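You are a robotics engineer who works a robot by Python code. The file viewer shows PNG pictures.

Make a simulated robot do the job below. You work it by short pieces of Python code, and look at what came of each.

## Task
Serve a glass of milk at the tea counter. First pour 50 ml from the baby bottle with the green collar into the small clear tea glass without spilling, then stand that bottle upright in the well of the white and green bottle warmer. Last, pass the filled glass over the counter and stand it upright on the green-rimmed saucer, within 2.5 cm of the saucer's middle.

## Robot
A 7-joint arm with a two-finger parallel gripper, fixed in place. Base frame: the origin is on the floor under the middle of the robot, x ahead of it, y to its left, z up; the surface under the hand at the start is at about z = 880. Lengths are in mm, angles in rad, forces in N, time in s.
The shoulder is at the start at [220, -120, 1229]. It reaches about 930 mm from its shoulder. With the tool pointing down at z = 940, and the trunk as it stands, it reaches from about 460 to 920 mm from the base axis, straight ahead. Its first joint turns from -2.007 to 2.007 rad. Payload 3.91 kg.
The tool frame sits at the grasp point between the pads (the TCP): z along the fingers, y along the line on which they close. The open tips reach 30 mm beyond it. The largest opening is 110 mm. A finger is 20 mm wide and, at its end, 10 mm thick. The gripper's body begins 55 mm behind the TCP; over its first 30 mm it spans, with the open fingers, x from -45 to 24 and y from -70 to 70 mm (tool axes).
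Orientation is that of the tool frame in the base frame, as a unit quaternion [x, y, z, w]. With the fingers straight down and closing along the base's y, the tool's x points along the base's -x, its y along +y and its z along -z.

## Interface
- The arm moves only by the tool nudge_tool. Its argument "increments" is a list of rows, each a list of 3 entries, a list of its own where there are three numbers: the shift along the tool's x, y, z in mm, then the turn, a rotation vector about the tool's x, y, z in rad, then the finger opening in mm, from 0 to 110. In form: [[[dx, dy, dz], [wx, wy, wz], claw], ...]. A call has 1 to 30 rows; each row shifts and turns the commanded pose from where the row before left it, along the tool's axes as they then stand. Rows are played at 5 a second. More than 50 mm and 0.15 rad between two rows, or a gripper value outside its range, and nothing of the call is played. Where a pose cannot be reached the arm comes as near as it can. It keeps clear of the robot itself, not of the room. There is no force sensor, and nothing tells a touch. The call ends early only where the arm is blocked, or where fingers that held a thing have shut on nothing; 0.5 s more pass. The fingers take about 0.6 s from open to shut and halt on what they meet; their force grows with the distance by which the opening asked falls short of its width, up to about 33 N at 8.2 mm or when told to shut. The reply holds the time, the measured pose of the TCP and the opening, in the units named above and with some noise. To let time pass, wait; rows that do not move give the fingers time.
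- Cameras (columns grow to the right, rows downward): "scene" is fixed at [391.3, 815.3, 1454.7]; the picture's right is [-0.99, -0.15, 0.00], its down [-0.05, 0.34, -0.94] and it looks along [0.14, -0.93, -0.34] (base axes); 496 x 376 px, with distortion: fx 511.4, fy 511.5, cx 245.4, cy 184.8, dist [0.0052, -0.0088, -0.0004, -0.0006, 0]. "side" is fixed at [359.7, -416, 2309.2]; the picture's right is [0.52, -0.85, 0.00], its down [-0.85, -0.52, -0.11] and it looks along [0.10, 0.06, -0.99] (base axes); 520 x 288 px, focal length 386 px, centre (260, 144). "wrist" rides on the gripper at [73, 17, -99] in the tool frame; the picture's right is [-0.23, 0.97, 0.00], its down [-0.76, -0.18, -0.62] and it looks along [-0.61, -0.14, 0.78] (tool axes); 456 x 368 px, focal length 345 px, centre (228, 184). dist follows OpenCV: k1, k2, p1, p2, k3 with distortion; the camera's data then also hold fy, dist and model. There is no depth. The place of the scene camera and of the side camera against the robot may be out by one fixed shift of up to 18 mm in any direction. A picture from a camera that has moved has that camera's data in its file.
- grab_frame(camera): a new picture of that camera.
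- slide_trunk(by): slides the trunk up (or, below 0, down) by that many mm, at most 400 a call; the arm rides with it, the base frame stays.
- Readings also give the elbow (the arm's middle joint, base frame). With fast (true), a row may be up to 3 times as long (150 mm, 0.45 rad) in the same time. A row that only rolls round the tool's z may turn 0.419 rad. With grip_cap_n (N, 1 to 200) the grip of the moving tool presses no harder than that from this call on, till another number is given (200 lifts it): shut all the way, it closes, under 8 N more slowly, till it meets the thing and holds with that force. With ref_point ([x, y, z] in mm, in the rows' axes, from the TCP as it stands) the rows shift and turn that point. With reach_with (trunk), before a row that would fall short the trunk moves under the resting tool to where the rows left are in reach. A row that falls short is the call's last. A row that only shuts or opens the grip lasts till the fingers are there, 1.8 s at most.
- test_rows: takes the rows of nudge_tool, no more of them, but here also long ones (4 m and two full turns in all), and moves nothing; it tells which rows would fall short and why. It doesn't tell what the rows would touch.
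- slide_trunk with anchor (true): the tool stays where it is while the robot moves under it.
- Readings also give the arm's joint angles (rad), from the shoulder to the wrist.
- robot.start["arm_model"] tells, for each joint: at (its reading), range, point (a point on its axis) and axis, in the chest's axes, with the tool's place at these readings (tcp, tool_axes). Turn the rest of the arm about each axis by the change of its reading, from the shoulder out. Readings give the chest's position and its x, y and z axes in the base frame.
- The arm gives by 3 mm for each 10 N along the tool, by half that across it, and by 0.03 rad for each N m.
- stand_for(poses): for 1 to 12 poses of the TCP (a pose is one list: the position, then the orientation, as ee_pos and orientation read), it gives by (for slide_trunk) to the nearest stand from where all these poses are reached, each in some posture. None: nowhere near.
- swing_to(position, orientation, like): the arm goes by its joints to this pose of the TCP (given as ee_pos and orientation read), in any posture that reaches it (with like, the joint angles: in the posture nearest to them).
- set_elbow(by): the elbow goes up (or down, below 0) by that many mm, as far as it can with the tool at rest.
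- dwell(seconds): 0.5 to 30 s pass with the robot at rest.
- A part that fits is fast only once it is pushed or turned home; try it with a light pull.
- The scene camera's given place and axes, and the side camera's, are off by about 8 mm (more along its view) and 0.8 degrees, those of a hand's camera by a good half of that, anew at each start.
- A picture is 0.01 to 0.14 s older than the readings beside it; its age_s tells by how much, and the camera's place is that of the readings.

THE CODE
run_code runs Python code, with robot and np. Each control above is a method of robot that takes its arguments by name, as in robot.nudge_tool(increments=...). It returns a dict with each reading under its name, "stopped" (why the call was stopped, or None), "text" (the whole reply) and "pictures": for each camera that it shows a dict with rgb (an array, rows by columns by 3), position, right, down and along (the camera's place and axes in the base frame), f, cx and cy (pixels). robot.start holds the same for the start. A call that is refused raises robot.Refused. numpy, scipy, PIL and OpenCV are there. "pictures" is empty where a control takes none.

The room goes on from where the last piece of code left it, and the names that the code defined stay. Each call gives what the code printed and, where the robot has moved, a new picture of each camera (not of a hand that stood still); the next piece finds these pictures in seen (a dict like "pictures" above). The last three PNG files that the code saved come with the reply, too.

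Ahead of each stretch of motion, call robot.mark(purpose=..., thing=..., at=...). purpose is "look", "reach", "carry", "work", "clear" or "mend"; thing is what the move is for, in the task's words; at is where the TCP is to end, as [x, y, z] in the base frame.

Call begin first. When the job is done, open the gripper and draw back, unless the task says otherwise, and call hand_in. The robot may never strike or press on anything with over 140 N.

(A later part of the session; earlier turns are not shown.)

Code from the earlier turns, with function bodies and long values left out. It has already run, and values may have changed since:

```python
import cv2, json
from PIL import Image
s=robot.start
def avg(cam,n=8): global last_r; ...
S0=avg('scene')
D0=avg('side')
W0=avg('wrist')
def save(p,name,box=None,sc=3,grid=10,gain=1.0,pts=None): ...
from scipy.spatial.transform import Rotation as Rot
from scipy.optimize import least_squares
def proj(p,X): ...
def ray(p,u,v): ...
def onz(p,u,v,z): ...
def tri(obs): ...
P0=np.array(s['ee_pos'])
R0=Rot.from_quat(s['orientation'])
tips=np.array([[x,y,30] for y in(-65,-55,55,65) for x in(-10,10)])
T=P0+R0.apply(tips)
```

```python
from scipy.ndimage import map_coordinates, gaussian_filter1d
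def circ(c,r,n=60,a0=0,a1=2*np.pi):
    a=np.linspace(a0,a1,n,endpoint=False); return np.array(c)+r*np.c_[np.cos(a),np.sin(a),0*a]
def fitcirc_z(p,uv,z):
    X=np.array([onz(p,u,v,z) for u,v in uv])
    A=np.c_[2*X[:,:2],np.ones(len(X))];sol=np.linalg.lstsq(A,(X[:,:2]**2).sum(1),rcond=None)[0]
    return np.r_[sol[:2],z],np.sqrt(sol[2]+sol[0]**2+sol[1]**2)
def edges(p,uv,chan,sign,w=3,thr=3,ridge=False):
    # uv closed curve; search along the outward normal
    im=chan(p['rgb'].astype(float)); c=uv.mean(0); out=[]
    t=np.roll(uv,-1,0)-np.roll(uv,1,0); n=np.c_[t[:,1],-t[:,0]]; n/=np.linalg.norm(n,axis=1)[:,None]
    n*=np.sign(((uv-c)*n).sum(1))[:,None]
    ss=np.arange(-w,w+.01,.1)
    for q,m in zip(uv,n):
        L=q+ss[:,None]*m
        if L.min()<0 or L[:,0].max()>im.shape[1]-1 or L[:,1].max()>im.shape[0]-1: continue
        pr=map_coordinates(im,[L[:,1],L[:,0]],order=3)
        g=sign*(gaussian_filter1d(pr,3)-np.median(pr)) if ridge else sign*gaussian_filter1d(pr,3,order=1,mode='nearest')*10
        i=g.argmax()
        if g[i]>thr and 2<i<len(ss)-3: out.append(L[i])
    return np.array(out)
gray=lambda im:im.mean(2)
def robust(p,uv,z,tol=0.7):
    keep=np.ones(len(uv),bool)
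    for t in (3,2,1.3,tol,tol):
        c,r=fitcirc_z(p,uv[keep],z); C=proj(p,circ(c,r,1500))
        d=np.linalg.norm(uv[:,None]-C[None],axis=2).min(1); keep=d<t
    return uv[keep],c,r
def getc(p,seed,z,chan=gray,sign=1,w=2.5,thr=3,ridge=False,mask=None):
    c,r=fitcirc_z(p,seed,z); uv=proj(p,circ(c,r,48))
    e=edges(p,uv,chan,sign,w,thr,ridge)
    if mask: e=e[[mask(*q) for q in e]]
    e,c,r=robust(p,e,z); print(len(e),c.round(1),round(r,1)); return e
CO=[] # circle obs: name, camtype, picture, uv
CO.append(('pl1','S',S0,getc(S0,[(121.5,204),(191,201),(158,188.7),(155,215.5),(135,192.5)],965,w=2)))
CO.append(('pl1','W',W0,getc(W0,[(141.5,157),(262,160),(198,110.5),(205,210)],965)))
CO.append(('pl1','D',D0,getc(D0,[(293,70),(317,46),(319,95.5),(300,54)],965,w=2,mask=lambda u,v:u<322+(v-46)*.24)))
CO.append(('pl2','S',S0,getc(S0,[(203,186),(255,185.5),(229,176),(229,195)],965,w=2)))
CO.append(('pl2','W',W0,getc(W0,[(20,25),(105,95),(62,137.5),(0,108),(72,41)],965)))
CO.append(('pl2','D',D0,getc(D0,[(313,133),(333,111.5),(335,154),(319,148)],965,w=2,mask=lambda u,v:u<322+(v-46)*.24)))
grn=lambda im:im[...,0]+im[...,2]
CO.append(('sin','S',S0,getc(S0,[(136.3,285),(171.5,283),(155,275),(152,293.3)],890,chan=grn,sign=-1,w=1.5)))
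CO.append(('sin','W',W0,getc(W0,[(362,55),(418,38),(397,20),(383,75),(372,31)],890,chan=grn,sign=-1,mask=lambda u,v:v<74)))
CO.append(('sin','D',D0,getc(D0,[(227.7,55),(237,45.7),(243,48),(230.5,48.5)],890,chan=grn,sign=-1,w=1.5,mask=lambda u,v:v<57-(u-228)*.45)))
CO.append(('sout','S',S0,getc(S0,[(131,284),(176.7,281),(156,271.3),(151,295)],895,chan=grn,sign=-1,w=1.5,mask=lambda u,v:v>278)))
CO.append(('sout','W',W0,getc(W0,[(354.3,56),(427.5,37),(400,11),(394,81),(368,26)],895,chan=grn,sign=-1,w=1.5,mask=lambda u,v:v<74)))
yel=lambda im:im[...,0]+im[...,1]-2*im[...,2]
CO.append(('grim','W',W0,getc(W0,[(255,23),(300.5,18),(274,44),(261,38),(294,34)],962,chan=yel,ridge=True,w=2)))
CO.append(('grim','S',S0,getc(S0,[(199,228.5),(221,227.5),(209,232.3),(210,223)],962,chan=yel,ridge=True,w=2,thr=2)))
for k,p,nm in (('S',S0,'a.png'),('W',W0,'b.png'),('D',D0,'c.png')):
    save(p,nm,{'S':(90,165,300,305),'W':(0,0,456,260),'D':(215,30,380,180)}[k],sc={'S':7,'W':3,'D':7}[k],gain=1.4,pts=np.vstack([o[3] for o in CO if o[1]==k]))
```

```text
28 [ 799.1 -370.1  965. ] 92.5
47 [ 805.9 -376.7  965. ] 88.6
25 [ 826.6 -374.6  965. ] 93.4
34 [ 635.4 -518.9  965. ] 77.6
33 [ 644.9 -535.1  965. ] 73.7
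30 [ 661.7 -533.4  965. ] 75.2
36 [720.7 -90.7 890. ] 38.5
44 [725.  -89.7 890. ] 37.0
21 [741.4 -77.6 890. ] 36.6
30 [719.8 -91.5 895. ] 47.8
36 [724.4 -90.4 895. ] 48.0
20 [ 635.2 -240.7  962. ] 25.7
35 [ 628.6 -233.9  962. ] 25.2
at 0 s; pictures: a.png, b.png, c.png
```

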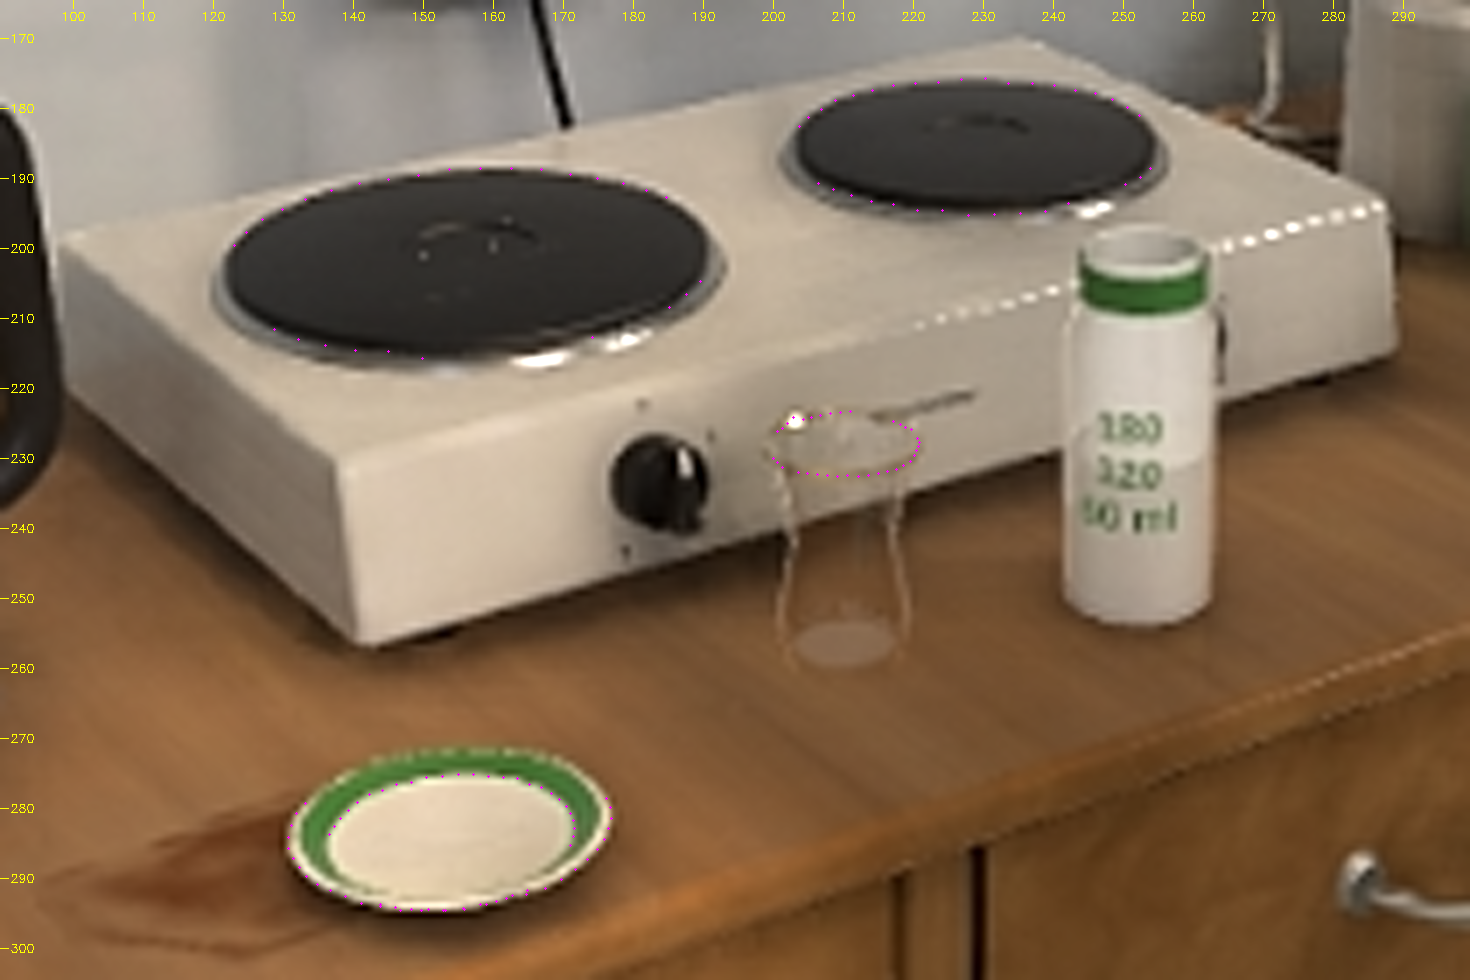

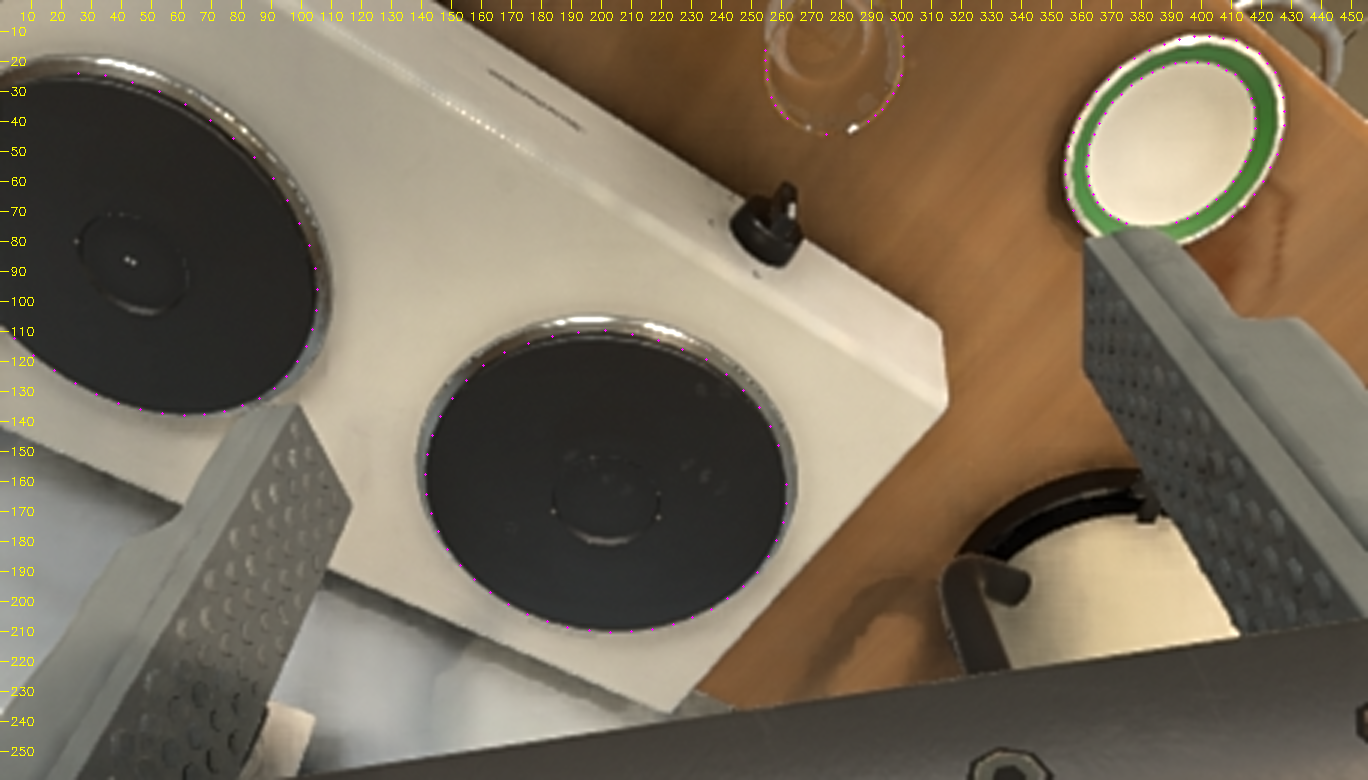

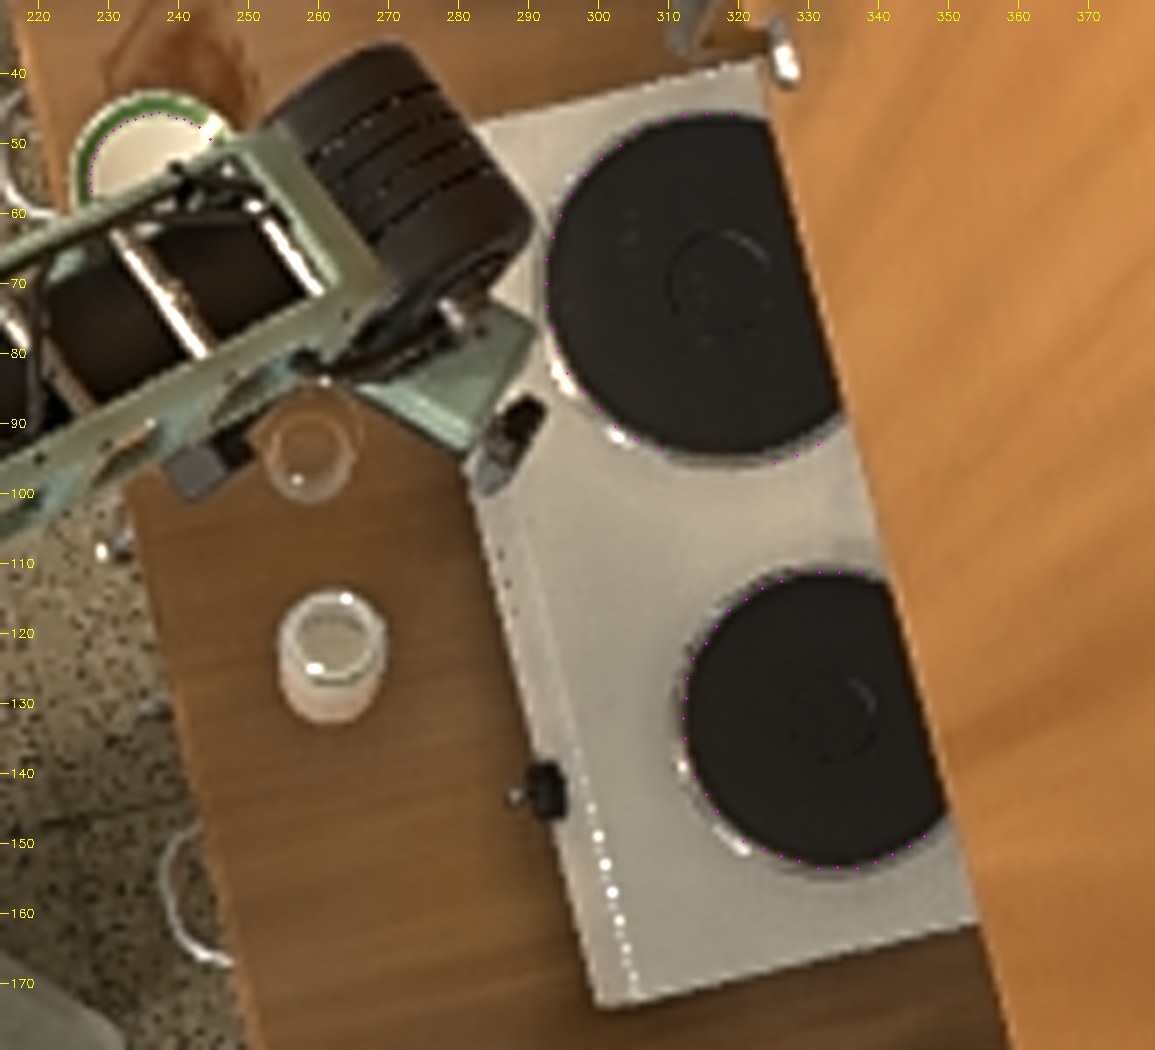

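```python
for q in (S0,D0,W0): q['P']=P0;q['R']=R0
PO=[('btop','S',S0,(252.7,200.2)),('btop','D',D0,(262.2,120.6)),
('wtop','S',S0,(300.5,162.3)),('wtop','D',D0,(354.5,209.4)),
('blue','S',S0,(341,178.5)),('blue','D',D0,(281.3,206.2)),
('pink','S',S0,(365.3,172)),('pink','D',D0,(288.5,235.8)),
('dot1','S',S0,(181.2,222.2)),('dot1','W',W0,(251.5,90.8)),
('dot2','S',S0,(191,226.8)),('dot2','W',W0,(236.5,73.3)),
('txtR','S',S0,(228.7,220.8)),('txtR','W',W0,(162.3,23)),
('txtL','S',S0,(213.8,224.2)),('txtL','W',W0,(193.3,42.8)),
('cor','S',S0,(137.5,230)),('cor','W',W0,(315.3,135.5)),
('cor2','S',S0,(98.3,198.5)),('cor2','W',W0,(223.3,236.5)),
]
TO=[('S',S0,(-10,63,30),(219.2,106.3)),('S',S0,(10,58,30),(229.2,106.2)),('S',S0,(-10,-55,30),(230.2,97)),('S',S0,(10,-55,30),(238.4,97.2)),
('W',W0,(-10,-55,30),(117.2,168.3)),('W',W0,(10,-55,30),(98.8,134.3)),('W',W0,(-10,55,30),(361,123)),('W',W0,(10,55,30),(361,79.5)),
('D',D0,(10,-63,30),(284.7,100.5))]
def corr(p,v):
    q=dict(p); M=np.c_[p['right'],p['down'],p['along']]
    q['position']=p['position']+M@v[:3]; M=M@Rot.from_rotvec(v[3:]).as_matrix()
    q['right'],q['down'],q['along']=M.T; return q
def rays(p,uv):
    uv=np.array(uv,float).reshape(-1,2)
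    xy=(uv-[p['cx'],p['cy']])/[p['f'],p.get('fy',p['f'])]
    if 'dist' in p:
        K=np.array([[p['f'],0,p['cx']],[0,p['fy'],p['cy']],[0,0,1.]])
        xy=cv2.undistortPoints(uv[:,None],K,np.array(p['dist'],float))[:,0]
    return p['along']+xy[:,:1]*p['right']+xy[:,1:]*p['down']
def cres(p,uv,c):
    d=rays(p,uv); X=p['position']+d*((c[2]-p['position'][2])/d[:,2])[:,None]
    e=X-c[:3]; n=np.linalg.norm(e,axis=1); e/=n[:,None]
    Y=c[:3]+c[3]*e; a=proj(p,Y); t=proj(p,Y+.1*np.c_[-e[:,1],e[:,0],0*n])-a; t/=np.linalg.norm(t,axis=1)[:,None]
    return (uv-a)[:,0]*t[:,1]-(uv-a)[:,1]*t[:,0]
CI={'pl1':[806,-376,965,90],'pl2':[645,-535,965,75],'sin':[725,-90,890,37],'sout':[725,-90,895,48],'grim':[635,-240,962,25.5]}
CAL={k:np.zeros(6) for k in 'SDW'}
CW={'pl1':2.5,'pl2':2.5}
def BA(verbose=True):
    global CAL,LM,CI
    pn=sorted({o[0] for o in PO}); cn=sorted(CI)
    x0=np.r_[CAL['S'],CAL['D'],CAL['W'],np.concatenate([tri([(corr(o[2],CAL[o[1]]),*o[3]) for o in PO if o[0]==n])[0] for n in pn]),np.concatenate([CI[n] for n in cn])]
    def un(x):
        return {k:x[6*i:6*i+6] for i,k in enumerate('SDW')},{n:x[18+3*i:21+3*i] for i,n in enumerate(pn)},{n:x[18+3*len(pn)+4*i:22+3*len(pn)+4*i] for i,n in enumerate(cn)}
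    def f(x,pr=False):
        C,L,K=un(x); r=[]
        for k in 'SD': r+=[C[k]/[8,8,10,.009,.009,.009]]
        r+=[C['W']/[2.5,2.5,4,.005,.005,.005]]
        for n,k,p,uv in PO:
            e=proj(corr(p,C[k]),L[n])[0]-uv; r.append(e/(.9 if k=='W' else .45))
            if pr: print(n,k,e.round(1),end='; ')
        for k,p,t,uv in TO:
            e=proj(corr(p,C[k]),p['P']+p['R'].apply(t))[0]-uv; r.append(e/(1.5 if k=='W' else .6))
            if pr: print('tip',k,e.round(1),end='; ')
        for n,k,p,uv in CO:
            e=cres(corr(p,C[k]),uv,K[n]); r.append(e/CW.get(n,1.0)/(1.5 if k=='W' else 1))
            if pr: print(n,k,np.sqrt((e**2).mean()).round(2),end='; ')
        return np.concatenate(r)
    so=least_squares(f,x0,loss='soft_l1',f_scale=2,x_scale='jac')
    sd=np.sqrt(np.diag(np.linalg.pinv(so.jac.T@so.jac)))
    CAL,LM,CI=un(so.x); a,b,c=un(sd)
    if verbose: f(so.x,True); print()
    for k in CAL: print(k,CAL[k],a[k])
    for k in LM: print(k,LM[k].round(1),b[k].round(1))
    for k in CI: print(k,CI[k].round(1),c[k].round(1))
BA()
Sc=corr(S0,CAL['S']);Dc=corr(D0,CAL['D']);Wc=corr(W0,CAL['W'])
```

```text
btop S [0.2 0. ]; btop D [ 0.1 -0.2]; wtop S [-0.1 -0. ]; wtop D [-0.   0.1]; blue S [-0. -0.]; blue D [-0.  0.]; pink S [0.1 0. ]; pink D [ 0.1 -0.1]; dot1 S [0.1 0. ]; dot1 W [0.1 0.2]; dot2 S [0.2 0.1]; dot2 W [0.1 0.4]; txtR S [-0.2 -0. ]; txtR W [-0.1 -0.3]; txtL S [0.2 0.1]; txtL W [0.1 0.4]; cor S [0.1 0.1]; cor W [0.1 0.4]; cor2 S [-0.1 -0.1]; cor2 W [-0.  -0.2]; tip S [0.3 0.1]; tip S [0.1 0.2]; tip S [-0.5 -0.5]; tip S [-0.2 -0.3]; tip W [1.  1.9]; tip W [ 0.  -0.5]; tip W [-0.7  0.2]; tip W [-0.2 -1.1]; tip D [-0.3  0.2]; pl1 S 0.48; pl1 W 0.48; pl1 D 0.59; pl2 S 0.54; pl2 W 0.27; pl2 D 0.3; sin S 0.39; sin W 0.27; sin D 0.14; sout S 0.11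; sout W 0.18; grim W 0.24; grim S 0.2; 
S [-4.907 -7.565 -5.257 -0.003 -0.004 -0.014] [4.371 5.071 8.    0.004 0.004 0.004]
D [-2.635  4.034  9.903 -0.006  0.002  0.001] [5.436 5.262 7.528 0.004 0.005 0.005]
W [ 0.32   2.552  0.393 -0.003  0.003 -0.004] [0.757 0.708 0.813 0.004 0.004 0.003]
blue [ 337.  -513.1 1009.1] [2.3 3.2 3. ]
btop [ 548.9 -309.2 1010.3] [1.4 2.2 2.3]
cor [ 803.1 -208.3  956.9] [2.3 1.8 2.9]
cor2 [ 977.2 -383.2  955.1] [3.7 2.9 3.6]
dot1 [ 720.4 -284.4  949.8] [1.9 1.7 2.9]
dot2 [ 700.1 -299.8  932.2] [1.8 1.8 3. ]
pink [ 267.8 -583.1 1008.9] [2.7 3.7 3.3]
txtL [ 652.6 -346.   922.4] [1.7 1.9 3.1]
txtR [ 620.8 -377.1  921.1] [1.6 2.  3.2]
wtop [ 456.9 -731.7  980.2] [2.4 4.4 3.9]
grim [ 639.5 -240.6  961.2   25.8] [1.4 1.2 2.4 0.4]
pl1 [ 813.7 -377.7  961.6   90.2] [2.7 2.1 3.3 1.1]
pl2 [ 651.7 -539.7  959.9   75.3] [2.  3.  3.4 1.1]
sin [728.1 -89.2 891.3  37.3] [2.  1.9 3.  0.4]
sout [727.6 -89.9 896.2  48. ] [2.  1.9 3.  0.4]
at 0 s; pictures: none, as the robot has not moved
```

```python
S1=avg('scene',40); S1['P']=P0;S1['R']=R0; Sc=corr(S1,CAL['S'])
B=np.array([548.9,-309.2]);G=np.array([639.5,-240.6])
for z in (880,890,900,920,930,940,945,950,960,990,1000,1010):
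    c=proj(Sc,circ([*B,z],25,200)); print(z,c.min(0),c.max(0))
pts=np.vstack([proj(Sc,circ([*B,z],r,40)) for z,r in((880,25),(945,24),(1010,20))]+[proj(Sc,circ([*G,z],r,40)) for z,r in((880,19),(961.2,25.8))])
save(Sc,'a.png',(190,190,270,266),sc=14,gain=1.4,pts=pts,grid=5)
im=S1['rgb'];
save((im-110)*4,'b.png',(236,192,268,258),sc=18,grid=5)
print('edge',[onz(Dc,*q,880).round() for q in((210,0),(232.5,100),(250.7,178),(276,287))])
print('hob bottom',[onz(Dc,*q,890).round() for q in((281.5,100),(300,173))])
print('steriliser',onz(Dc,368,291,1090),onz(Dc,358,250,880),onz(Dc,330,274,880))
print('cab',[onz(Sc,u,v,z).round() for z in(1400,1420,1430,1440) for u,v in((20,19),(480,16))])
print('cab',[onz(Dc,u,v,z).round() for z in(1400,1440) for u,v in((323,38),(387,287))])
```

```text
880 [241.888 244.496] [262.042 253.776]
890 [241.926 240.926] [262.135 250.096]
900 [241.964 237.337] [262.228 246.396]
920 [242.041 230.101] [262.415 238.935]
930 [242.08  226.454] [262.51  235.173]
940 [242.119 222.787] [262.605 231.39 ]
945 [242.138 220.947] [262.653 229.491]
950 [242.158 219.101] [262.7   227.586]
960 [242.197 215.394] [262.796 223.76 ]
990 [242.317 204.154] [263.088 212.154]
1000 [242.357 200.366] [263.186 208.241]
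1010 [242.397 196.557] [263.284 204.306]
edge [array([863., 119., 880.]), array([ 576., -163.,  880.]), array([ 364., -374.,  880.]), array([  82., -654.,  880.])]
hob bottom [array([ 670., -320.,  890.]), array([ 474., -518.,  890.])]
steriliser [ 258.896 -862.614 1090.   ] [ 346.79  -838.671  880.   ] [ 221.827 -795.329  880.   ]
cab [array([1272., -606., 1400.]), array([ -289., -1797.,  1400.]), array([ 996., -158., 1420.]), array([ -74., -974., 1420.]), array([ 859.,   66., 1430.]), array([  34., -563., 1430.]), array([ 721.,  290., 1440.]), array([ 142., -152., 1440.])]
cab [array([ 739., -361., 1400.]), array([ 314., -780., 1400.]), array([ 722., -363., 1440.]), array([ 316., -764., 1440.])]
at 0 s; pictures: a.png, b.png
```

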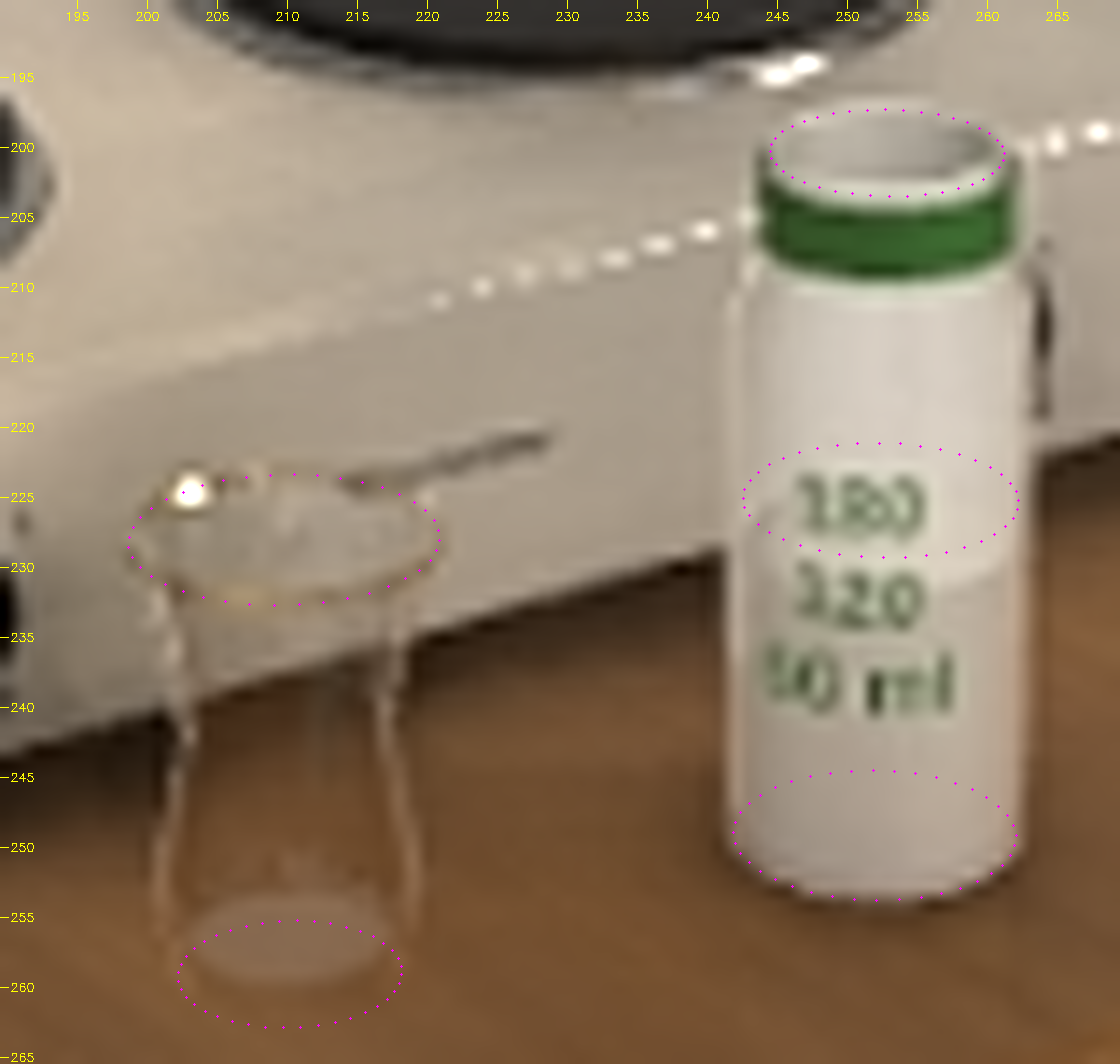

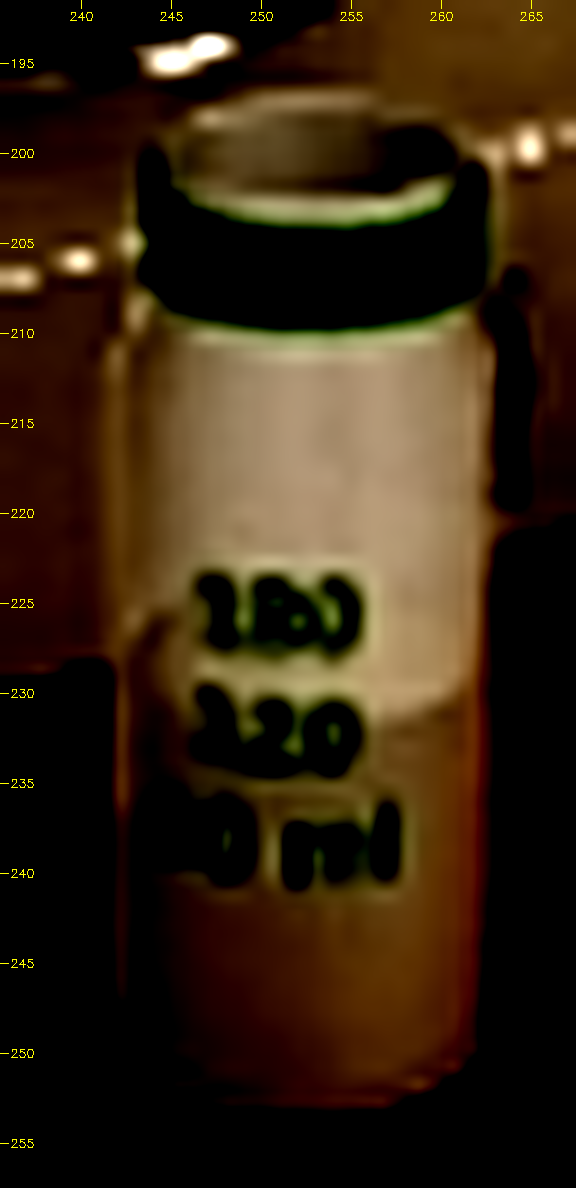

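```python
D1=avg('side',40); D1['P']=P0;D1['R']=R0; Dc=corr(D1,CAL['D'])
e1=getc(Dc,[(343.4,209),(354,198.6),(354,220),(346.5,201.5)],980,w=1.5,mask=lambda u,v:u<351 or u>361)
c1,r1=fitcirc_z(Dc,e1,980)
e2=getc(Dc,[(360.6,209),(355,199),(353,219),(358.5,214.5)],918,w=1.5,mask=lambda u,v:u>355)
for z in (900,910,920,930,940):
    X=np.array([onz(Dc,u,v,z) for u,v in e2]); d=np.linalg.norm(X[:,:2]-c1[:2],axis=1); print(z,d.mean().round(1),d.std().round(2))
save(Dc,'a.png',(315,185,375,235),sc=18,gain=1.6,pts=np.vstack([e1,e2]),grid=5)
save(Sc,'b.png',(275,150,335,208),sc=18,gain=1.4,pts=np.vstack([proj(Sc,circ(c1,r1)),proj(Sc,circ(c1,52)),proj(Sc,circ([*c1[:2],880],62))]),grid=5)
AM=s['arm_model']; CH=np.array(s['chest position'])
def fk(q,dz=0):
    R=np.eye(3);t=np.zeros(3);pts=[];ax=[]
    for i in range(7):
        p=np.array(AM['point'][i]);a=np.array(AM['axis'][i]);a/=np.linalg.norm(a)
        pts.append(R@p+t+CH+[0,0,dz]);ax.append(R@a)
        Ri=Rot.from_rotvec(a*(q[i]-AM['at'][i])).as_matrix(); t=t+R@(p-Ri@p);R=R@Ri
    return R@AM['tcp']+t+CH+[0,0,dz],Rot.from_matrix(R@np.array(AM['tool_axes']).T),np.array(pts),np.array(ax)
def ori(yaw,pitch):
    # tool z at this yaw and pitched down by pitch (deg); camera on the under side
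    return Rot.from_euler('z',yaw,degrees=True)*Rot.from_euler('y',90+pitch,degrees=True)
RG=np.array(AM['range'])
def ik(q,P,R,dz=0):
    q=np.array(q,float)
    for i in range(60):
        p,r,pts,ax=fk(q,dz); e=np.r_[(P-p)/300,(R*r.inv()).as_rotvec()]
        if np.linalg.norm(e)<1e-4:break
        J=np.vstack([np.cross(ax,p-pts).T/300,ax.T]); q+=J.T@np.linalg.solve(J@J.T+1e-3*np.eye(6),e); q=np.clip(q,RG[:,0],RG[:,1])
    return q,np.linalg.norm(e)
from scipy.spatial.transform import Slerp
def rows_of(poses,P,R,g):
    out=[];g=np.broadcast_to(g,len(poses))
    for (p,r),gi in zip(poses,g):
        out.append([R.inv().apply(p-P).tolist(),(R.inv()*r).as_rotvec().tolist(),float(gi)]);P,R=p,r
    return out
def line(Pa,Ra,Pb,Rb,n):
    sl=Slerp([0,1],Rot.concatenate([Ra,Rb])); return [(Pa+(Pb-Pa)*t,sl(t)) for t in np.linspace(0,1,n+1)[1:]]
for yaw in(-30,-10,10):
  for pitch in (35,45):
    Rg=ori(yaw,pitch);Pg=np.r_[B,975]-8*Rg.apply([0,0,1]); Pp=Pg-50*Rg.apply([0,0,1])+[0,0,25]
    ps=line(P0,R0,Pp,Rg,12)+line(Pp,Rg,Pg,Rg,4); q=s['joint angles']
    for i,(p,r) in enumerate(ps):
        q,e=ik(q,p,r)
        if i in(11,15):print(yaw,pitch,i,q.round(2),round(e,3))
    print(robot.test_rows(increments=rows_of(ps,P0,R0,110))['text'])
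```

```text
32 [ 456.4 -731.7  980. ] 36.9
17 [ 455.7 -729.3  918. ] 40.3
900 42.3 0.56
910 40.1 0.52
920 37.9 0.86
930 35.8 1.35
940 33.8 1.92
-30 35 11 [ 1.21  0.89  0.63  2.57  0.08 -1.47 -0.54] 0.607
-30 35 15 [ 1.12  1.12  0.54  2.57  0.02 -1.48 -0.58] 0.207
would fall short: row 7, 8, 9, 10, 11, 12 (row 7: joint 4 at its end (1 is at the shoulder); short by 10.0 mm and 0.035 rad; the last pose is in reach with the trunk moved by 100.0 mm; with reach_with the robot looks for a place from which the rows are in reach)
-30 45 11 [ 0.93  0.56  0.42  2.57  0.14 -1.02 -0.26] 0.535
-30 45 15 [ 0.87  0.88  0.35  2.57  0.11 -1.15 -0.32] 0.177
would fall short: row 8, 9, 10, 11, 12 (row 8: joint 4 at its end (1 is at the shoulder); short by 11.0 mm and 0.035 rad; the last pose is in reach with the trunk moved by 100.0 mm; with reach_with the robot looks for a place from which the rows are in reach)
-10 35 11 [ 0.27  0.89 -0.63  2.57  2.46  1.59 -3.  ] 0.395
-10 35 15 [ 0.27  1.06 -0.49  2.57  2.63  1.58 -2.97] 0.111
would fall short: row 8, 9, 10, 11, 12 (row 8: joint 4 at its end (1 is at the shoulder); short by 23.0 mm and 0.087 rad; the last pose is in reach with the trunk moved by 50.0 mm; with reach_with the robot looks for a place from which the rows are in reach)
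-10 45 11 [ 0.35  0.62 -0.5   2.57  2.44  1.1  -3.  ] 0.371
-10 45 15 [ 0.34  0.89 -0.4   2.57  2.59  1.21 -3.  ] 0.093
would fall short: row 8, 9, 10, 11, 12 (row 8: joint 4 at its end (1 is at the shoulder); short by 8.0 mm and 0.017 rad; the last pose is in reach with the trunk moved by 50.0 mm; with reach_with the robot looks for a place from which the rows are in reach)
10 35 11 [ 0.22  1.1  -0.93  2.57  2.02  1.8  -3.  ] 0.062
10 35 15 [ 0.19  1.19 -0.76  2.51  2.24  1.74 -2.96] 0.0
would fall short: row 9, 10, 11, 12 (row 9: joint 4 at its end (1 is at the shoulder); short by 12.0 mm and 0.035 rad; another posture of the arm reaches the last pose; with reach_with the robot looks for a place from which the rows are in reach)
10 45 11 [ 0.44  0.69 -0.61  2.57  1.96  1.15 -3.  ] 0.059
10 45 15 [ 0.29  0.96 -0.61  2.51  2.16  1.31 -3.  ] 0.0
would fall short: row 10, 11, 12 (row 10: joint 4 at its end (1 is at the shoulder); short by 7.0 mm and 0.017 rad; another posture of the arm reaches the last pose; with reach_with the robot looks for a place from which the rows are in reach)
at 0 s; pictures: scene, wrist, side, a.png, b.png
```

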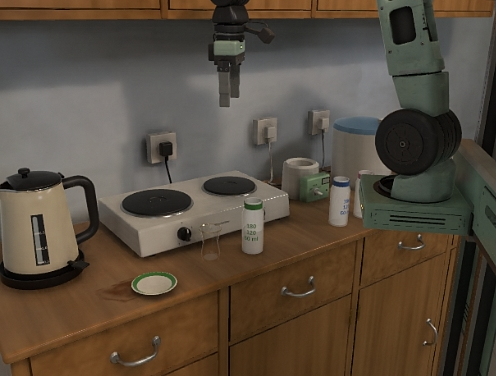

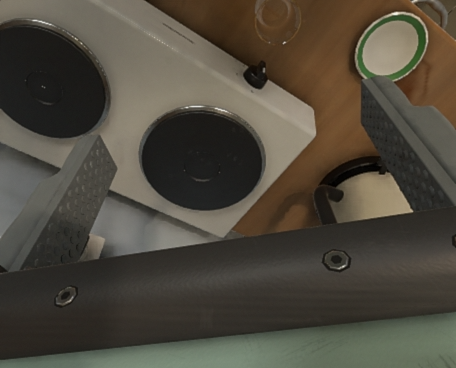

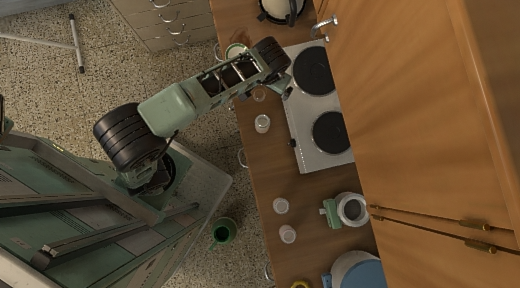

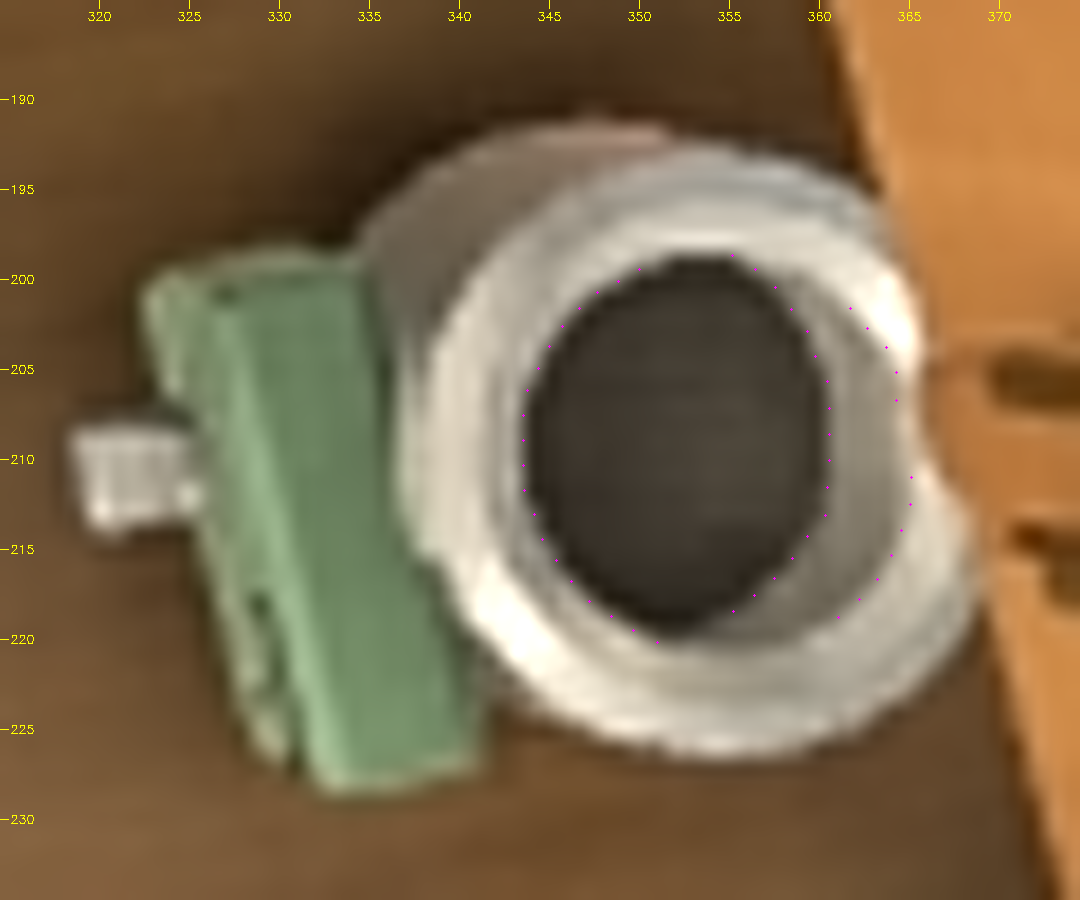

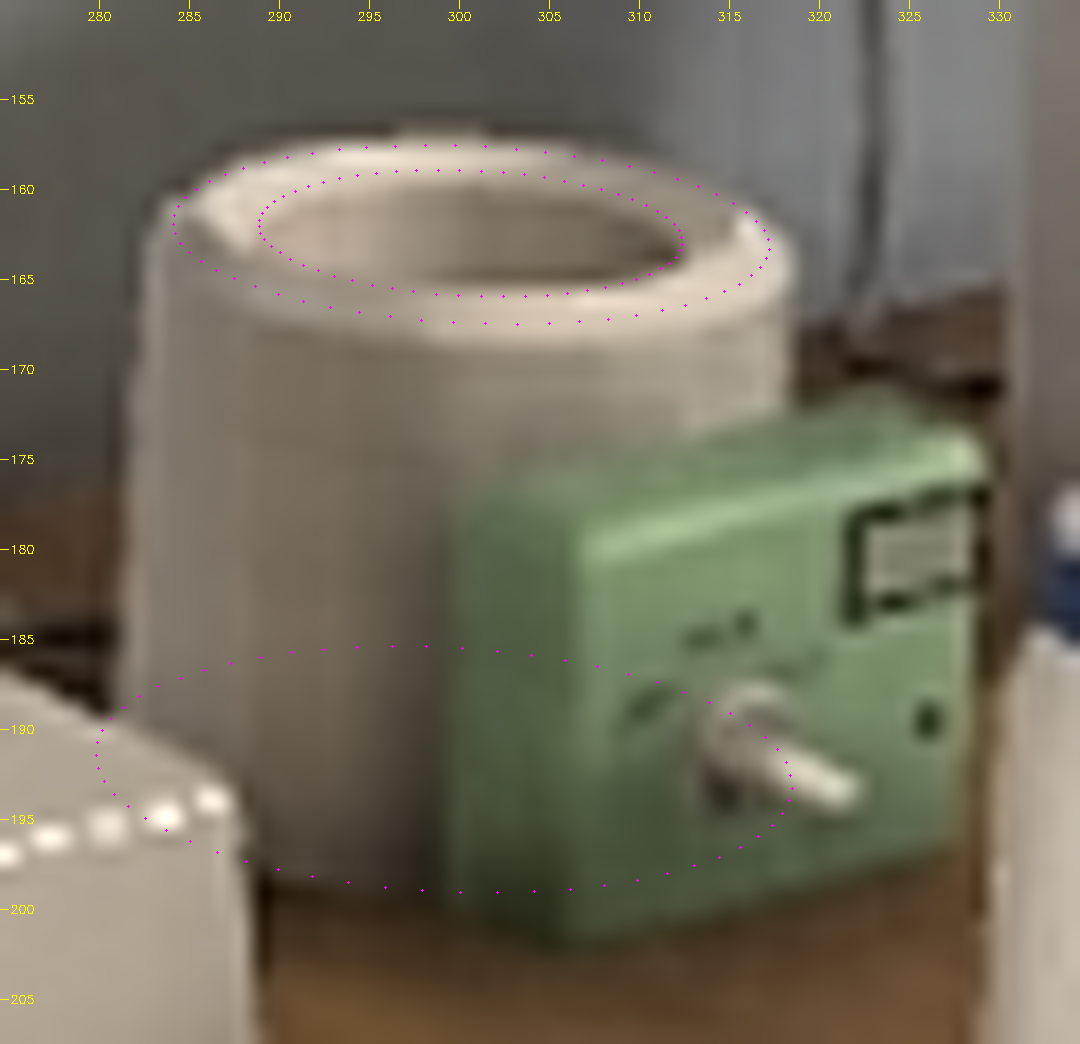

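```python
WM=np.array([456.6,-731.7]); SA=np.array([727.8,-89.6])
q=np.array(s['joint angles']);q[3]=2.5656;pts=fk(q)[2];print('min dist',np.linalg.norm(pts[5]-pts[1]))
robot.mark(purpose='reach',thing='baby bottle with the green collar',at=[543,-309,980])
r=robot.slide_trunk(by=180,anchor=True); print(r['text'])
Pc=np.array(r['ee_pos']);Rc=Rot.from_quat(r['orientation']);qc=np.array(r['joint angles'])
def hold(c,yaw,pitch,off=8):
    R=ori(yaw,pitch); return np.array(c,float)-off*R.apply([0,0,1]),R
for yaw in(-30,-15,0,10):
  for pitch in (40,48):
    d=np.array([np.cos(np.radians(-15)),np.sin(np.radians(-15))])
    ps=[hold([570,-305,1100],yaw,85),hold([*B,1030],yaw,68),hold([*B,975],yaw,pitch),hold([*(B+[10,15]),1020],yaw,pitch+25),hold([*(G-50*d),1020],-15,pitch+60),hold([*(G-45*d),1000],-15,pitch+85),hold([*(G-50*d),1030],-15,pitch+50),hold([640,-380,1090],-30,pitch),hold([*WM,1090],-65,pitch),hold([*WM,1015],-65,pitch)]
    t=robot.test_rows(increments=rows_of(ps,Pc,Rc,110)); print(yaw,pitch,t['text'])
print(t)
```

```text
min dist 280.52160165191765
time_s: 3.2
ee_pos: [600.2, -290.6, 1278.6]
orientation: [0.0, 1.0, 0.001, 0.0]
grip_width: 109.9
joint angles: [0.553, 0.431, 0.159, 2.108, -0.115, 0.613, -0.314]
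elbow: [387.6, -216.2, 1740.5]
trunk travel left (down, up): [-984.0, 6.0]
chest position: [221.5, -0.6, 1408.9]
chest axes: [[1.0, 0.0, -0.0009], [0.0, 1.0, 0.0008], [0.0009, -0.0008, 1.0]]
-30 40 every row is in reach
-30 48 every row is in reach
-15 40 every row is in reach
-15 48 every row is in reach
0 40 every row is in reach
0 48 every row is in reach
10 40 every row is in reach
10 48 every row is in reach
{'stopped': None, 'text': 'every row is in reach', 'every row is in reach': '', 'pictures': {}}
at 3 s; pictures: scene, wrist, side
```

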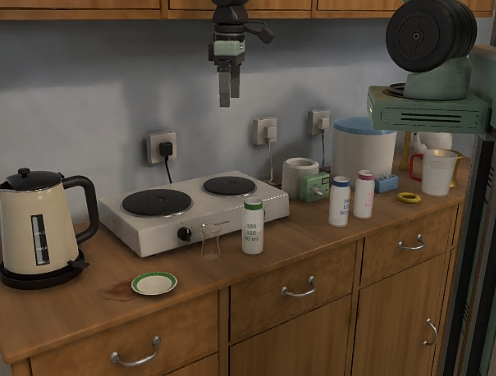

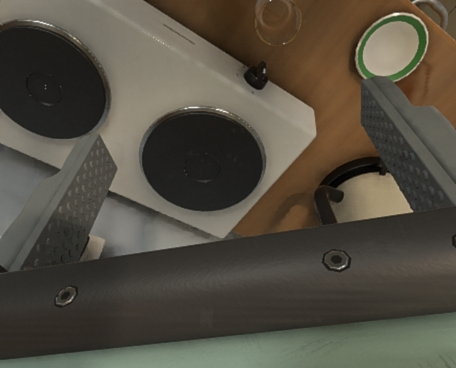

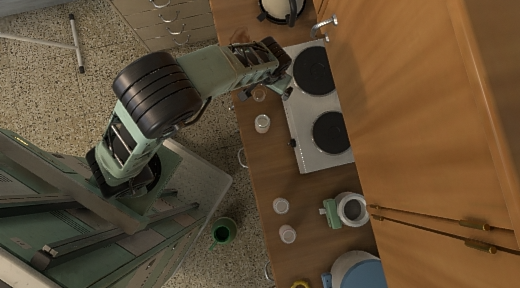

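```python
from scipy.interpolate import CubicSpline, PchipInterpolator
CP=Pc.copy();CR=Rc
def upd(r):
    global Pc,Rc,qc,gw,rr
    rr=r;Pc=np.array(r['ee_pos']);Rc=Rot.from_quat(r['orientation']);qc=np.array(r['joint angles']);gw=r['grip_width']
def status():
    print('t',rr['time_s'],'P',Pc,'err',(Pc-CP).round(1),'rot err deg',np.degrees((CR.inv()*Rc).as_rotvec()).round(2),'grip',gw,'q',qc,'chest',rr['chest position'][2],'elbow',rr['elbow'],'stopped',rr['stopped'])
def play(ps,g,test=True,**kw):
    global CP,CR
    g=np.broadcast_to(g,len(ps))
    for i in range(0,len(ps),30):
        rows=rows_of(ps[i:i+30],CP,CR,g[i:i+30])
        if test:
            t=robot.test_rows(increments=rows)['text']
            if 'every row is in reach' not in t: print('NOT PLAYED',t); return False
        r=robot.nudge_tool(increments=rows,**kw); CP,CR=ps[i:i+30][-1]; upd(r); status()
        if r['stopped']: print(r['text']); return False
    return True
def ease(n):
    t=np.linspace(0,1,n+1)[1:]; return (1-np.cos(np.pi*t))/2
def spline(keys,n,w=3.0):
    # keys: x,y,z,yaw,pitch of the TCP
    K=np.array(keys,float); d=np.linalg.norm(np.diff(K,axis=0)*[1,1,1,w,w],axis=1); u=np.r_[0,np.cumsum(d)]/d.sum()
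    return [(k[:3],ori(k[3],k[4])) for k in PchipInterpolator(u,K)(ease(n))]
def snap(cam,n=8):
    q=avg(cam,n); q['P']=Pc.copy();q['R']=Rc; return q
k1=[525,-291,1100,-6,60]
play(spline([[*CP,0,90],k1],12),110)
W1=snap('wrist');S2=snap('scene');D2=snap('side')
w=corr(W1,CAL['W'])
save(W1,'a.png',sc=3,grid=20,gain=1.3,pts=np.vstack([proj(w,circ([*B,1010],20)),proj(w,circ(CI['grim'][:3],25.8)),proj(w,circ(CI['pl1'][:3],90.2))]))
```

```text
t 6.9 P [ 525.2 -291.1 1101.9] err [ 0.2 -0.1  1.9] rot err deg [ 0.04  0.06 -0.08] grip 109.9 q [ 0.869  0.923  0.201  2.543 -0.234 -0.747 -0.473] chest 1408.8 elbow [435.2, -367.1, 1608.9] stopped None
at 7 s; pictures: scene, wrist, side, a.png
```

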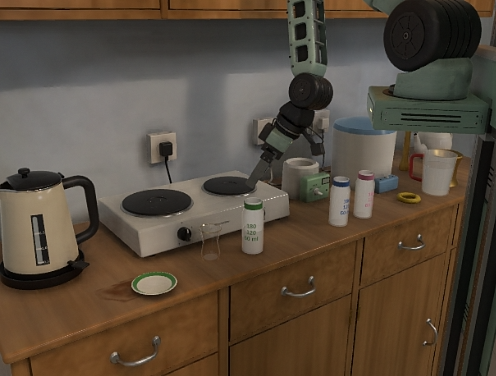

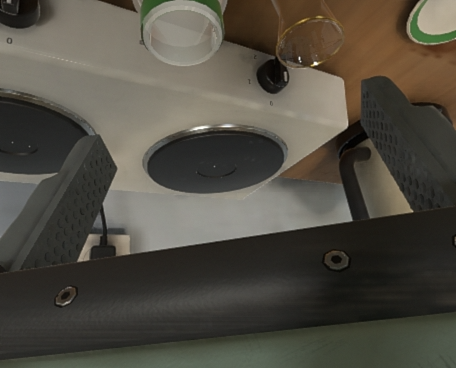

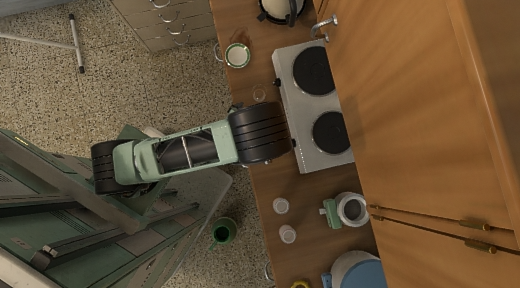

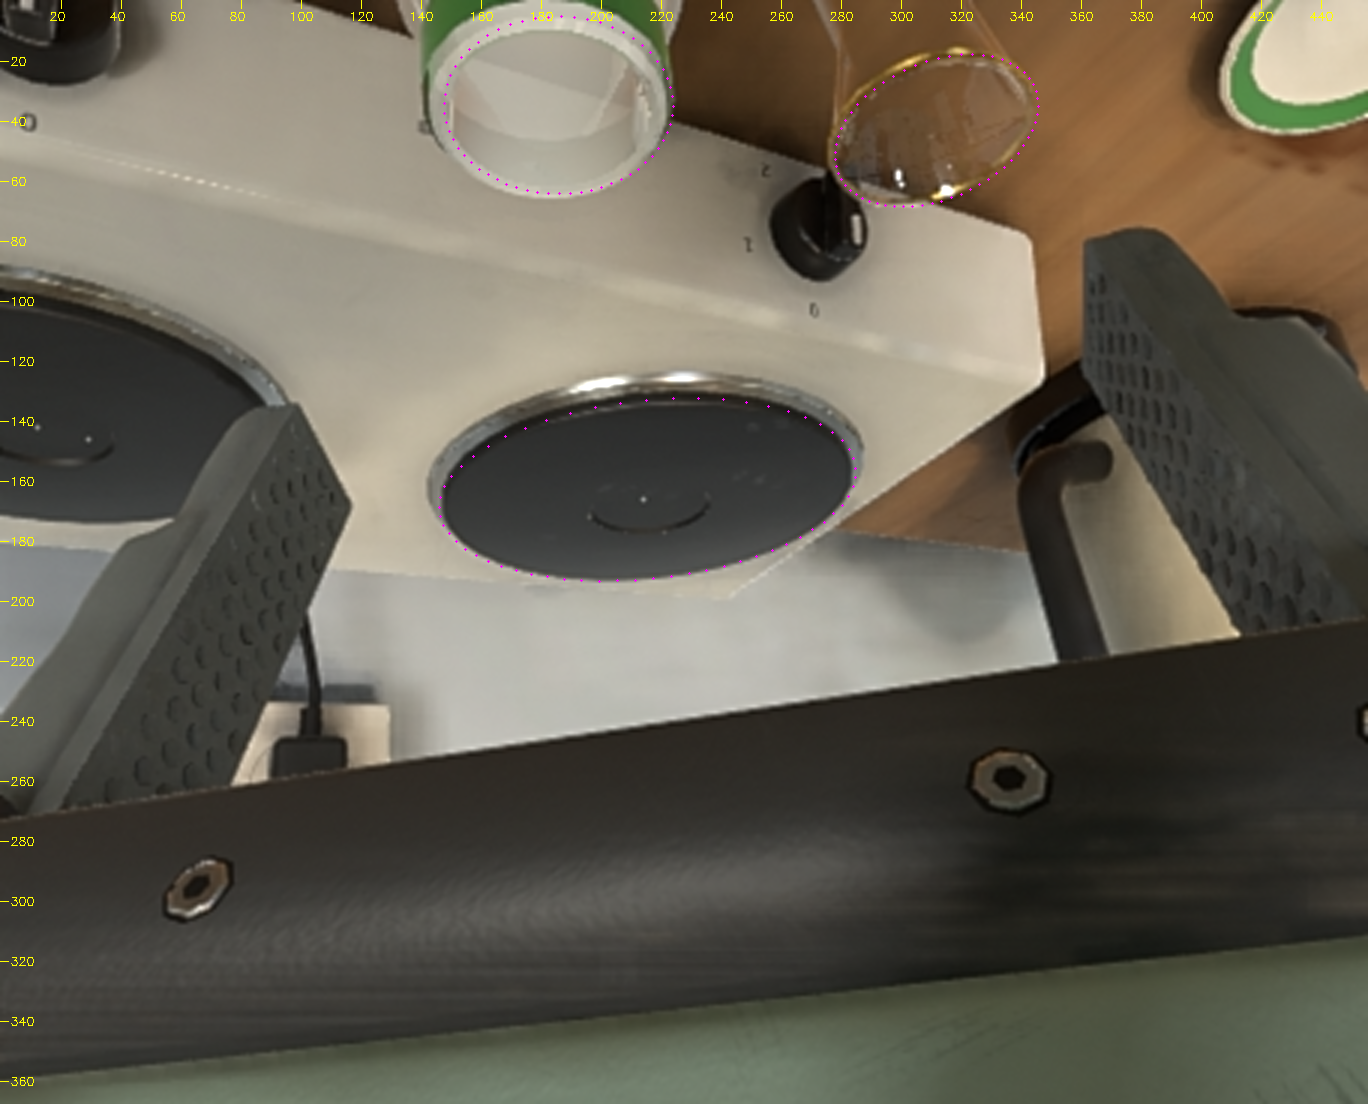

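```python
CO.append(('grim','W',W1,getc(w,proj(w,circ(CI['grim'][:3],25.8,8))-[1,.5],961,chan=yel,ridge=True,w=2.5,thr=8)))
CO.append(('bin','W',W1,getc(w,[(149.5,34),(216.5,33),(183,9.5),(183,60)],1010,w=1.5,thr=2)))
CO.append(('bout','W',W1,getc(w,[(142.5,35),(222.5,35),(183,65.7),(150,52),(210,57)],1010,sign=-1,w=1.5,thr=2,mask=lambda u,v:v>30)))
CI['bin']=[549,-309,1010,18];CI['bout']=[549,-309,1010,21]
PO+=[('dot1','W',W1,(270.8,102.8)),('dot2','W',W1,(248.5,81)),('cor','W',W1,(347.8,124.3))]
BA(False)
Pg,Rg=hold([*B,974],-6,40)
k2=[*(Pg-32*Rg.apply([0,0,1])+[0,0,3]),-6,42]
print(k2)
play(spline([k1,[520,-298,1045,-6,51],k2],8),110)
W2=snap('wrist',16);S3=snap('scene')
w=corr(W2,CAL['W'])
save(W2,'a.png',(0,0,456,280),sc=3,grid=20,gain=1.3,pts=np.vstack([proj(w,circ(CI['bin'][:3],CI['bin'][3])),proj(w,circ(CI['grim'][:3],25.8)),proj(w,circ([*B,938],24.5))]))
```

```text
28 [ 637.7 -241.7  961. ] 25.3
31 [ 548.4 -310.7 1010. ] 17.8
25 [ 548.8 -311.  1010. ] 20.6
S [ -3.944  -7.107 -11.967  -0.003  -0.005  -0.015] [4.303 4.964 3.819 0.004 0.004 0.004]
D [-4.779  3.616  5.957 -0.007  0.005  0.001] [5.534 5.168 5.994 0.004 0.004 0.005]
W [ 0.921  2.39   0.224 -0.004 -0.001 -0.005] [0.593 0.687 0.814 0.004 0.003 0.003]
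blue [ 335.9 -514.7 1007.5] [1.7 3.  2.5]
btop [ 548.9 -310.2 1008.4] [1.4 2.  1.6]
cor [ 804.8 -208.9  952.4] [1.8 1.2 1.7]
cor2 [ 980.9 -385.7  952. ] [2.7 2.5 2.3]
dot1 [ 721.8 -285.8  947.2] [1.7 1.1 1.2]
dot2 [ 701.4 -301.9  929. ] [1.7 1.1 1.2]
pink [ 266.4 -585.  1007.3] [1.9 3.5 2.8]
txtL [ 653.4 -347.8  919.5] [1.7 1.6 1.8]
txtR [ 621.4 -379.   918.2] [1.6 1.7 1.9]
wtop [ 456.5 -734.7  978.2] [2.2 3.9 3.1]
bin [ 563.3 -316.5  993.9   19.8] [0.4 0.5 0.3 0.2]
bout [ 564.8 -317.3  992.7   23.2] [0.5 0.5 0.4 0.4]
grim [ 640.4 -241.7  958.7   25.8] [1.3 0.7 0.8 0.2]
pl1 [ 815.7 -379.8  958.9   90.9] [2.3 1.8 2.2 1. ]
pl2 [ 652.5 -542.7  957.4   75.9] [2.  2.4 2.4 1. ]
sin [729.5 -89.6 887.9  37.6] [1.8 1.3 1.2 0.3]
sout [729.  -90.3 892.8  48.3] [1.8 1.3 1.3 0.4]
[np.float64(518.4260811397191), np.float64(-305.99706206264193), np.float64(1002.7115043874616), -6, 42]
t 9.0 P [ 519.2 -304.3 1003.1] err [0.8 1.7 0.4] rot err deg [ 0.1  -0.01 -0.27] grip 109.9 q [ 1.028  1.396  0.127  2.356 -0.553 -1.227 -0.581] chest 1409.4 elbow [424.0, -447.0, 1438.0] stopped None
at 9 s; pictures: scene, wrist, side, a.png
```

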